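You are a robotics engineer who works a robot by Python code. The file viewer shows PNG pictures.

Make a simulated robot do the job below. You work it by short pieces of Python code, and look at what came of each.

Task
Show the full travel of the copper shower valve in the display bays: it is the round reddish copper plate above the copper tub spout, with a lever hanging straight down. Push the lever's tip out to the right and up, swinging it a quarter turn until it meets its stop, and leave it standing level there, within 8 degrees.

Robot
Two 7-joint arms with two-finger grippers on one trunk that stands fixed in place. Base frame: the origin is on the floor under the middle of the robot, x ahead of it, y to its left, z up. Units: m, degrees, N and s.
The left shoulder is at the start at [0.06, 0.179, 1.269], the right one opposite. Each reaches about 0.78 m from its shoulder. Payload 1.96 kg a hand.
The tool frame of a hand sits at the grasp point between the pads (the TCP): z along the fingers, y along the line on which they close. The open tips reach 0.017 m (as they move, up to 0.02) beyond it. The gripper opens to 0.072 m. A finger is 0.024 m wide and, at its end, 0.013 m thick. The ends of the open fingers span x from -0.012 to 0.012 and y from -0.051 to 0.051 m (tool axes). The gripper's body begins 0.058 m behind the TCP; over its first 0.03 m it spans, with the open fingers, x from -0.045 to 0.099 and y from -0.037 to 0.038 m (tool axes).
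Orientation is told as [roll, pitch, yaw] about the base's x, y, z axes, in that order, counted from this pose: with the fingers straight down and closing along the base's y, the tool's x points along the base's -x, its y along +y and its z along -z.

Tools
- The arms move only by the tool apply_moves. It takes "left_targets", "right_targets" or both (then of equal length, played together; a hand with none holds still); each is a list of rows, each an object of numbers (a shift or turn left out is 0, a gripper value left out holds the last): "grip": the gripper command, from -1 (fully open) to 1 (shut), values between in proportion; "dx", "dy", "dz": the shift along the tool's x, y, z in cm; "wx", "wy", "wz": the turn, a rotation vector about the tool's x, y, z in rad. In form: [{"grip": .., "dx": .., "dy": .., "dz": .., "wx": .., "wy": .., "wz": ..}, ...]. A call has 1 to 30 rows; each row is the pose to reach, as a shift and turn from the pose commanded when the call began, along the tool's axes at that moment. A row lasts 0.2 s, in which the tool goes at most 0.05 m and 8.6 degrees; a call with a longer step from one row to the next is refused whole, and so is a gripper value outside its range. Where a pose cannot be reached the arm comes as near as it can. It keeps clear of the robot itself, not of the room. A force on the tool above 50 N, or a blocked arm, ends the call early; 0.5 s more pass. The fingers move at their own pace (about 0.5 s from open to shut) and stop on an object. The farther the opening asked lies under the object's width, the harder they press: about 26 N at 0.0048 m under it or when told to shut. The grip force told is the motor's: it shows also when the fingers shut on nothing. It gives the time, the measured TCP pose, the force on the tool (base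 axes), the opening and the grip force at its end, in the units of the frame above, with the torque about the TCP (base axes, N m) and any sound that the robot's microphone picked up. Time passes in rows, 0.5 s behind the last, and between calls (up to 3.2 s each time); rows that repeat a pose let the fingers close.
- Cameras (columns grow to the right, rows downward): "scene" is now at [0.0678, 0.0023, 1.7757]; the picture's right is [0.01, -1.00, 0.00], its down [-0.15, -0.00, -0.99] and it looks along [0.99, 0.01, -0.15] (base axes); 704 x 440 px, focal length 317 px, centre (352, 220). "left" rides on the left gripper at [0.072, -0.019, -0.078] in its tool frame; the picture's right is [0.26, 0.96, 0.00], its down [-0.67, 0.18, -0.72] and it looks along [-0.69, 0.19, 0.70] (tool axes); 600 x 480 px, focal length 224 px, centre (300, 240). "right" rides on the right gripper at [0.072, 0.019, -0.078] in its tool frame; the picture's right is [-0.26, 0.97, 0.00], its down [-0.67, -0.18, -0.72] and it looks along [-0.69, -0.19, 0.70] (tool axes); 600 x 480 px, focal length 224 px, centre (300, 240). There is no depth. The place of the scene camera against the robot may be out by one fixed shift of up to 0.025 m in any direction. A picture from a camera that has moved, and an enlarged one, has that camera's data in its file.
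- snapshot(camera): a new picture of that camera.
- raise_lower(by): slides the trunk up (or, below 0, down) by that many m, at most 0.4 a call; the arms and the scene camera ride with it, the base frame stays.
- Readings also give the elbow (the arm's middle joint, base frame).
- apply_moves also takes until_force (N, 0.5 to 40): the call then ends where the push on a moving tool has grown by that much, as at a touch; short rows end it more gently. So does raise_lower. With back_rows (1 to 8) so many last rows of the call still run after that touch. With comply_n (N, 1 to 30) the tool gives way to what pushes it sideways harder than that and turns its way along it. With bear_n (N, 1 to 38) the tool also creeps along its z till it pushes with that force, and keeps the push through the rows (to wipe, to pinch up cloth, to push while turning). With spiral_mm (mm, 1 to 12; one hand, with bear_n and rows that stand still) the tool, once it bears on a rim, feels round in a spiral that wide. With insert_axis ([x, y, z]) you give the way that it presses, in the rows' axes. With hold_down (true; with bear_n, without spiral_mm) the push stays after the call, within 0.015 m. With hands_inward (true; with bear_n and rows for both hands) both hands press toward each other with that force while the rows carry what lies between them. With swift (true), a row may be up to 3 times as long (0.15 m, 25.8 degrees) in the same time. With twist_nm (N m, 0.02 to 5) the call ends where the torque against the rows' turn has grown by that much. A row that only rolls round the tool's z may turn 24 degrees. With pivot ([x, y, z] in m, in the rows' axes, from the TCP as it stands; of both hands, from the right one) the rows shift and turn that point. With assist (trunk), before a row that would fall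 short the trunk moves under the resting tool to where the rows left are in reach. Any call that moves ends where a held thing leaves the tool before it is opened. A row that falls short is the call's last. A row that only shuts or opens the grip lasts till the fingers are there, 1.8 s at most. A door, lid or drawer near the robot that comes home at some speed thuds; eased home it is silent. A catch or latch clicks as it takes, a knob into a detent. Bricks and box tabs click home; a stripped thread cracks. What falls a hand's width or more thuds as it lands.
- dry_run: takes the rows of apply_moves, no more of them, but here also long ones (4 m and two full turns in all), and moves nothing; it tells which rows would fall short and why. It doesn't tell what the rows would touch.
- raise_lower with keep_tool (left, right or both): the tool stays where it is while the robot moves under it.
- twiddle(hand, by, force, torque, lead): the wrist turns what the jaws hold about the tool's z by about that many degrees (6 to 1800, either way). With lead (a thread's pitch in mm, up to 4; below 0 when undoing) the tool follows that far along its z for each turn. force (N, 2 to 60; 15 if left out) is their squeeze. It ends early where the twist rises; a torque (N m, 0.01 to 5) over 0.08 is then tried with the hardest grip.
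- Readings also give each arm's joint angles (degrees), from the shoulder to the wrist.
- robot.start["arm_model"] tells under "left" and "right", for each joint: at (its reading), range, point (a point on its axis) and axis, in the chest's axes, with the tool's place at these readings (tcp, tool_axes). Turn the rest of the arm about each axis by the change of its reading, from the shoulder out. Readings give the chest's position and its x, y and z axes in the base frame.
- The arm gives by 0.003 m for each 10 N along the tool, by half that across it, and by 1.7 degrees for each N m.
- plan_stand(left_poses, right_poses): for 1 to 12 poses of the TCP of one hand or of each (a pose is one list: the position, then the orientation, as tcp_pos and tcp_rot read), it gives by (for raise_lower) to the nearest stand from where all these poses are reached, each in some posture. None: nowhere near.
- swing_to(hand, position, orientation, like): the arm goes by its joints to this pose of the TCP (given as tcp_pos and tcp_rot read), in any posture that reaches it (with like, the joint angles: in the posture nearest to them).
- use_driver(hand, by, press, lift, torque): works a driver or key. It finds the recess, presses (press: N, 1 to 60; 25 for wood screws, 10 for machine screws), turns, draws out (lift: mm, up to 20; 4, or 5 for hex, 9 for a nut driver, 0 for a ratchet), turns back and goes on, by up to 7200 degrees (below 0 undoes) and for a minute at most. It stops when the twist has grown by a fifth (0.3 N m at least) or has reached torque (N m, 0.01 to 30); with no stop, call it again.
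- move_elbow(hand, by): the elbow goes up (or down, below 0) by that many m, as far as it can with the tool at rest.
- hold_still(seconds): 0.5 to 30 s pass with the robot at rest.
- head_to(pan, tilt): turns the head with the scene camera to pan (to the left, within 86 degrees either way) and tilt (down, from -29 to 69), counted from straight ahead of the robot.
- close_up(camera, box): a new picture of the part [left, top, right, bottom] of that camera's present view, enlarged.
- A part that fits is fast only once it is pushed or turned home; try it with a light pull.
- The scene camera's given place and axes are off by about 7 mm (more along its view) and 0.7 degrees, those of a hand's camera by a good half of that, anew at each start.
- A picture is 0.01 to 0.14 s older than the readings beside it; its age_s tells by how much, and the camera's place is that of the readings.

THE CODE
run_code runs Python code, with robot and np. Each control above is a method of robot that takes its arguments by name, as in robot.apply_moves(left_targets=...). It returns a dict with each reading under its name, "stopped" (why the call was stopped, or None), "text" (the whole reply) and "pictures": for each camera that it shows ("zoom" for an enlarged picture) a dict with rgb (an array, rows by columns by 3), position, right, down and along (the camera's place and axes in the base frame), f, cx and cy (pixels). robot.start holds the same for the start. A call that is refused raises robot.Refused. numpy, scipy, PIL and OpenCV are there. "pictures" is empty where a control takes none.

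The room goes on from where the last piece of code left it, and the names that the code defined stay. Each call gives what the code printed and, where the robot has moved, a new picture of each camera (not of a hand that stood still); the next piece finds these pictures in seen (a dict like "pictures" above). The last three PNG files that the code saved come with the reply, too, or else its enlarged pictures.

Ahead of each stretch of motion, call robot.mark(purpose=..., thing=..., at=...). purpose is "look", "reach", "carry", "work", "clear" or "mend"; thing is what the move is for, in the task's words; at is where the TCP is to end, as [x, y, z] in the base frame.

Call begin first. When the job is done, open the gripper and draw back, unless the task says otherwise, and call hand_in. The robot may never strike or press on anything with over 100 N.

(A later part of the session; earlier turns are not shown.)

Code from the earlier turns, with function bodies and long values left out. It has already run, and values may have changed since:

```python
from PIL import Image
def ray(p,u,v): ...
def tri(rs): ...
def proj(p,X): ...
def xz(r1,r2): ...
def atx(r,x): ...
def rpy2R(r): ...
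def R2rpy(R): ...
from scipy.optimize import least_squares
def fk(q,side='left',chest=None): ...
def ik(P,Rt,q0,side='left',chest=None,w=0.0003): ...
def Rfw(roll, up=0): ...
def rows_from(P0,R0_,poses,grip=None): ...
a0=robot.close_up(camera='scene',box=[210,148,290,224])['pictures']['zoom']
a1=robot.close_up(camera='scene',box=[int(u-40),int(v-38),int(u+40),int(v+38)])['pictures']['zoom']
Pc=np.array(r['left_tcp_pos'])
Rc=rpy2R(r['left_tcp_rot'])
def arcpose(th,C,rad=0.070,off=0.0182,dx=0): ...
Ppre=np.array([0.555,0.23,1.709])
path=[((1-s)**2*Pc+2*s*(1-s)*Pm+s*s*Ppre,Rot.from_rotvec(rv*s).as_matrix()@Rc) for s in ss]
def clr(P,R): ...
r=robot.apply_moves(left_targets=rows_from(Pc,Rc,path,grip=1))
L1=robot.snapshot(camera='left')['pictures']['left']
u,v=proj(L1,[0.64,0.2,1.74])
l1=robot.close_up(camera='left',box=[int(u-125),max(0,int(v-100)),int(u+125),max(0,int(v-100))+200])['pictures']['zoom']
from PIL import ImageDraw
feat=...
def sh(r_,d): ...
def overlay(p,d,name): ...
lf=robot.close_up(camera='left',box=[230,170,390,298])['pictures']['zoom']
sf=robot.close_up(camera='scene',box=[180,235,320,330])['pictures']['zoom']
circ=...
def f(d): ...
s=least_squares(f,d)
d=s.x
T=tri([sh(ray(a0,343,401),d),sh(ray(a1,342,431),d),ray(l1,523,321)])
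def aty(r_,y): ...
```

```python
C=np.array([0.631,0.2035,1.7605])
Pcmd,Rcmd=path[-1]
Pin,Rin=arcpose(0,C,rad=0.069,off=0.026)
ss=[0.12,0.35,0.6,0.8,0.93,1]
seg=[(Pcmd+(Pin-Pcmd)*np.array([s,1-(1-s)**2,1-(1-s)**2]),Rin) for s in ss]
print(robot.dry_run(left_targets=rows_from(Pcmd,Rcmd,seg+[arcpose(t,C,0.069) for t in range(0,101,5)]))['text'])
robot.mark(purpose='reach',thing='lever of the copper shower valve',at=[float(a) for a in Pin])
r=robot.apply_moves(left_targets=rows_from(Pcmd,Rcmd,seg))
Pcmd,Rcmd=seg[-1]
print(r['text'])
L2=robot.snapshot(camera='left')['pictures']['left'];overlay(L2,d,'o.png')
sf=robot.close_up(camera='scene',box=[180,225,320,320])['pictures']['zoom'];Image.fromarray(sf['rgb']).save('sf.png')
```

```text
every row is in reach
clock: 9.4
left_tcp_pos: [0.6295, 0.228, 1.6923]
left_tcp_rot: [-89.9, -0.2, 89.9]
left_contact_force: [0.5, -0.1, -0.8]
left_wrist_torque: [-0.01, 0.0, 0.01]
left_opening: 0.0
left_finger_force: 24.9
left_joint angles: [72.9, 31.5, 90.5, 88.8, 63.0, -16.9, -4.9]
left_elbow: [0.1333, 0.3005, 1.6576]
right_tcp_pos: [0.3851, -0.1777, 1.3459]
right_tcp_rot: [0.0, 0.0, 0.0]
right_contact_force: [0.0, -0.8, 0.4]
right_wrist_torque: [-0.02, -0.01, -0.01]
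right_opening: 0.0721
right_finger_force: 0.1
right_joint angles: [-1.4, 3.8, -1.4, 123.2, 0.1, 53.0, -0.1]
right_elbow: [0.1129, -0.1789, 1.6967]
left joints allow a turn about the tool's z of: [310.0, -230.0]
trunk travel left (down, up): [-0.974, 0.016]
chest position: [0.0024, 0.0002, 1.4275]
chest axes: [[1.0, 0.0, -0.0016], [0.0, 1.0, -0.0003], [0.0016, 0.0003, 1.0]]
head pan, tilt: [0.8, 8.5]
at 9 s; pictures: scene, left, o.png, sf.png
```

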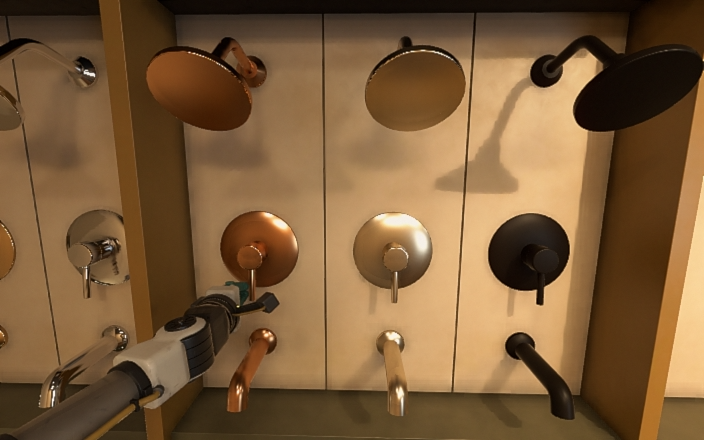

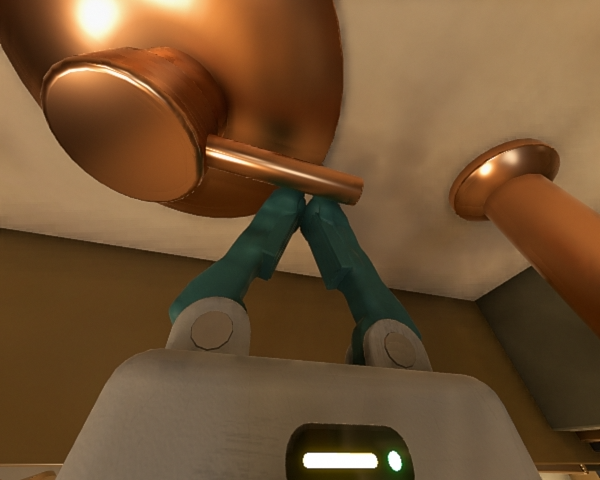

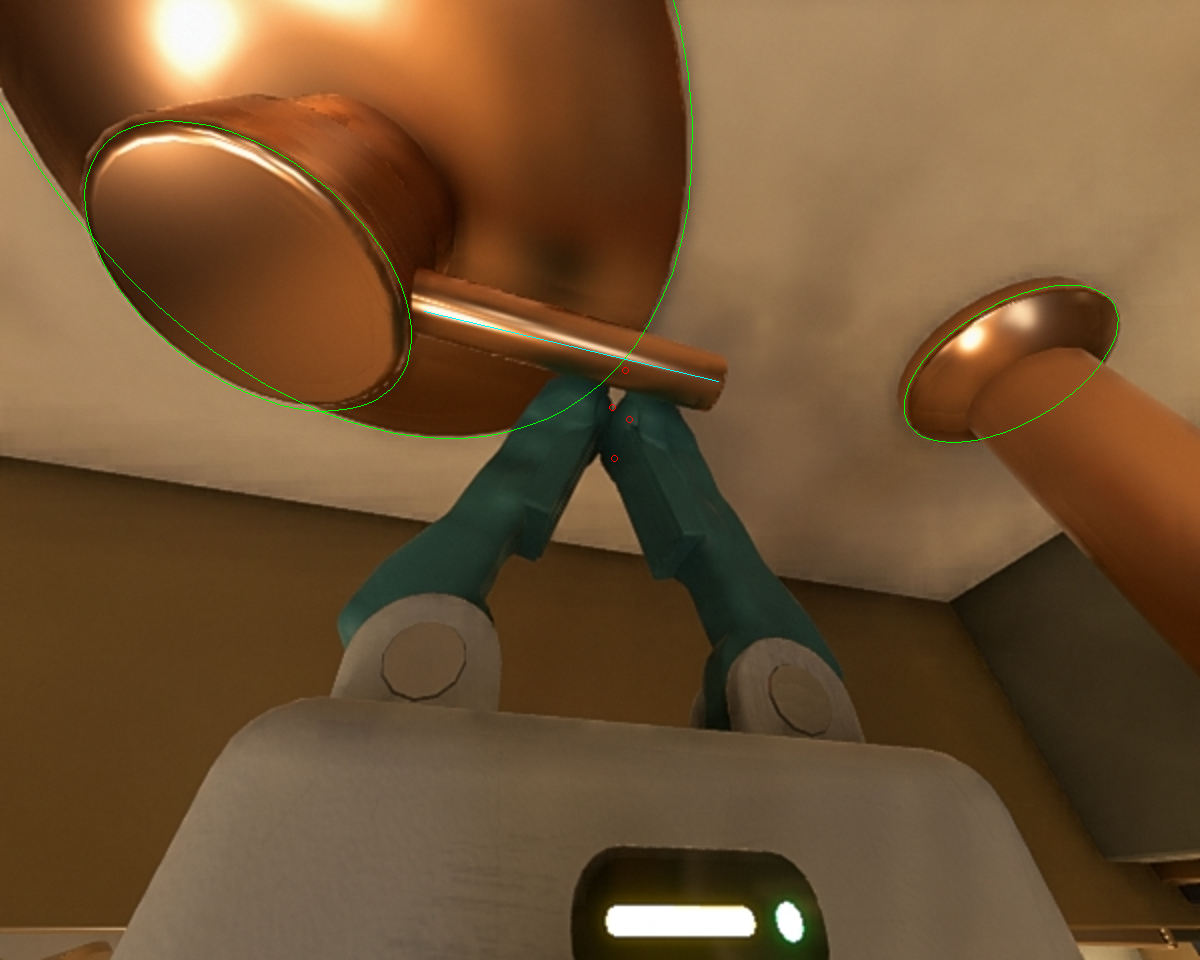

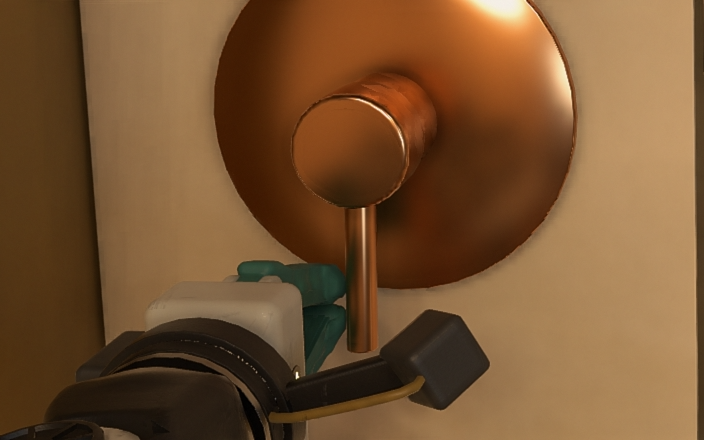

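```python
C=np.array([0.6345,0.2035,1.7605])
ths=[-2,3,9,15,21,27,33,39,45,51,57,63,69,75,80,83.5,86,87.5,88.7,89.6,90.5,91.4,92.3,93.2,94.1,95,95.9,96.8]
seg=[arcpose(t,C,0.069) for t in ths]
robot.mark(purpose='work',thing='lever of the copper shower valve',at=[float(a) for a in arcpose(90,C,0.069)[0]])
r=robot.apply_moves(left_targets=rows_from(Pcmd,Rcmd,seg),until_force=11)
print(r['text'])
sf=robot.close_up(camera='scene',box=[190,205,330,300])['pictures']['zoom']
```

```text
clock: 15.9
left_tcp_pos: [0.6324, 0.1338, 1.7435]
left_tcp_rot: [83.3, 88.8, -96.6]
left_contact_force: [1.2, 0.0, -1.7]
left_wrist_torque: [-0.01, 0.03, 0.01]
left_opening: 0.0
left_finger_force: 25.3
left_joint angles: [49.9, 47.9, 106.3, 78.2, 61.3, -45.8, 62.8]
left_elbow: [0.2091, 0.3051, 1.618]
right_tcp_pos: [0.3853, -0.1779, 1.3457]
right_tcp_rot: [0.0, 0.0, 0.0]
right_contact_force: [0.1, 0.4, 0.5]
right_wrist_torque: [-0.02, 0.01, 0.02]
right_opening: 0.0721
right_finger_force: 0.1
right_joint angles: [-1.4, 3.6, -1.4, 123.5, 0.1, 53.0, -0.1]
right_elbow: [0.1131, -0.1782, 1.6992]
left joints allow a turn about the tool's z of: [250.0, -140.0]
trunk travel left (down, up): [-0.973, 0.017]
chest position: [0.0037, -0.0013, 1.4274]
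chest axes: [[1.0, -0.0001, -0.0025], [0.0001, 1.0, -0.0002], [0.0025, 0.0002, 1.0]]
head pan, tilt: [0.8, 8.5]
stopped in row 23 (left hand): the force on the tool changed by as much as was asked; the commanded pose now lies on the row's line, as far along as the tool got
at 16 s; pictures: scene, left, 041_zoom.png
```

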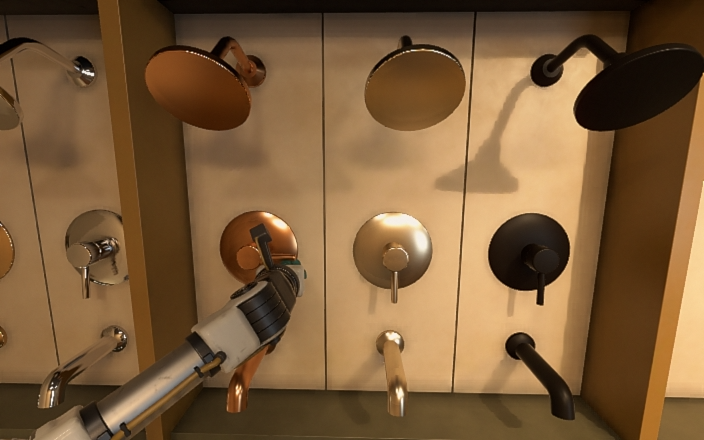

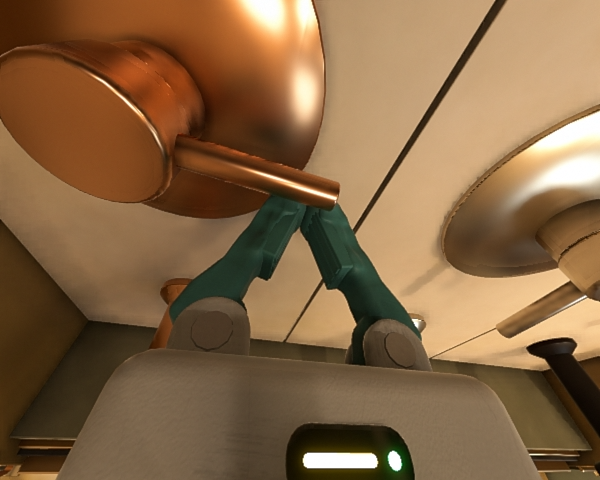

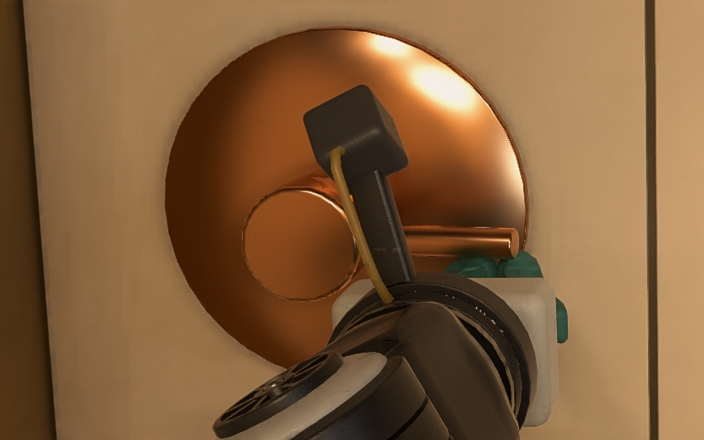

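```python
Pc=np.array(r['left_tcp_pos']);Rc=rpy2R(r['left_tcp_rot'])
offs=[[-0.002,0,-0.006],[-0.015,0,-0.011],[-0.04,0,-0.014],[-0.07,0,-0.016],[-0.10,0,-0.018],[-0.125,0,-0.02],[-0.14,0,-0.02]]
robot.mark(purpose='clear',thing='lever of the copper shower valve',at=[float(a) for a in Pc+offs[-1]])
r=robot.apply_moves(left_targets=rows_from(Pc,Rc,[(Pc+o,Rc) for o in offs],grip=[1,1,1,-1,-1,-1,-1]))
print(r['text'])
sf=robot.close_up(camera='scene',box=[205,210,315,290])['pictures']['zoom']
```

```text
clock: 17.7
left_tcp_pos: [0.4945, 0.1352, 1.7222]
left_tcp_rot: [94.3, 88.4, -85.6]
left_contact_force: [0.2, -0.1, 0.5]
left_wrist_torque: [-0.01, 0.01, 0.01]
left_opening: 0.072
left_finger_force: 0.0
left_joint angles: [77.9, 52.8, 132.8, 112.1, 62.4, -58.5, 72.9]
left_elbow: [0.1272, 0.3693, 1.6106]
right_tcp_pos: [0.3851, -0.1776, 1.3459]
right_tcp_rot: [0.0, 0.0, 0.0]
right_contact_force: [-0.4, -0.6, 0.8]
right_wrist_torque: [0.01, 0.0, 0.02]
right_opening: 0.0721
right_finger_force: 0.1
right_joint angles: [-1.4, 4.0, -1.4, 123.0, 0.2, 53.0, -0.1]
right_elbow: [0.1133, -0.1785, 1.6939]
left joints allow a turn about the tool's z of: [260.0, -120.0]
trunk travel left (down, up): [-0.973, 0.017]
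chest position: [0.0025, 0.0008, 1.4285]
chest axes: [[1.0, 0.0, -0.0011], [0.0, 1.0, -0.0004], [0.0011, 0.0004, 1.0]]
head pan, tilt: [0.8, 8.5]
at 18 s; pictures: scene, left, 044_zoom.png
```

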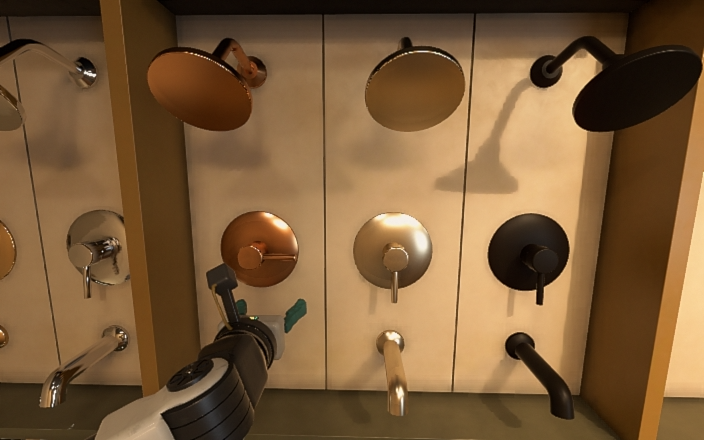

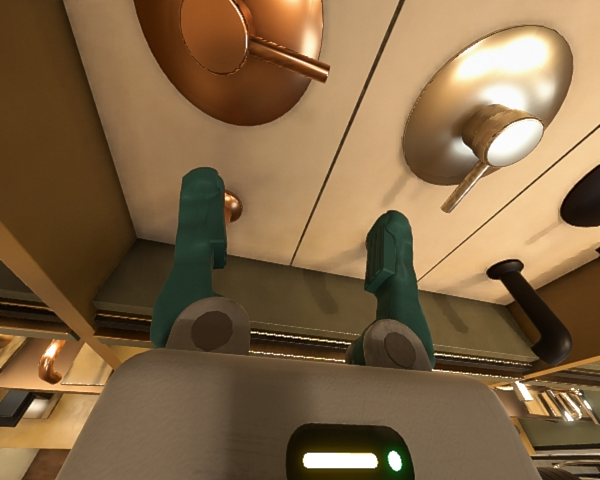

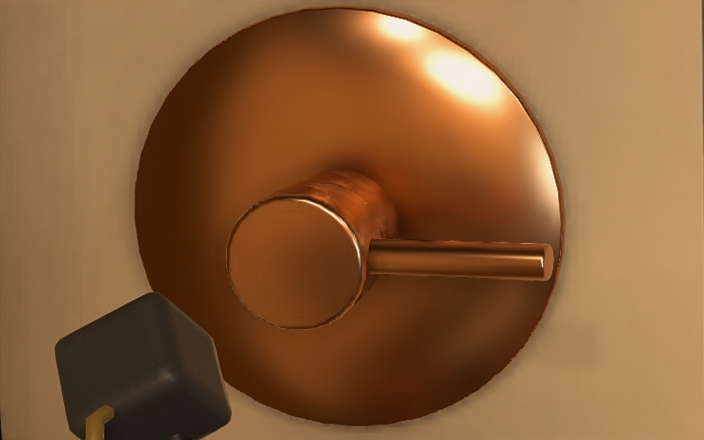

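```python
A=atx(ray(sf,372,256.5),0.644);B=atx(ray(sf,548,262),0.644)
print('scene',np.degrees(np.arctan2(B[2]-A[2],A[1]-B[1])))
A=atx(ray(seen['left'],251,45),0.634);B=atx(ray(seen['left'],327,73),0.634)
print('hand',np.degrees(np.arctan2(B[2]-A[2],A[1]-B[1])))
sg=robot.close_up(camera='scene',box=[205,210,315,290])['pictures']['zoom']
```

```text
scene -1.6073523147002537
hand 0.48178634511834945
at 18 s; pictures: 046_zoom.png
```

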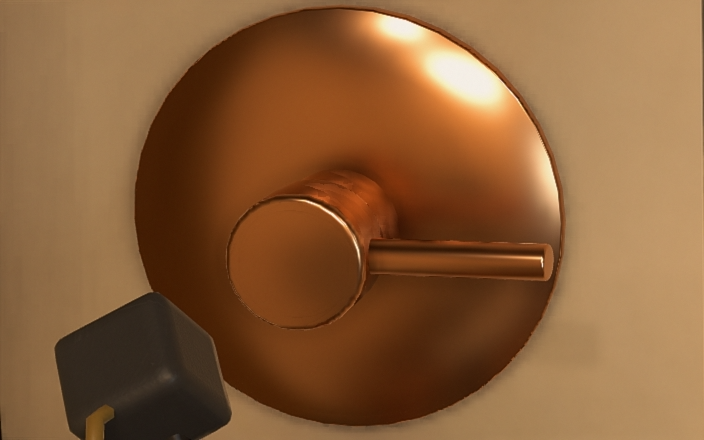

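Request:
hand_in()

```text
Handed in.
```

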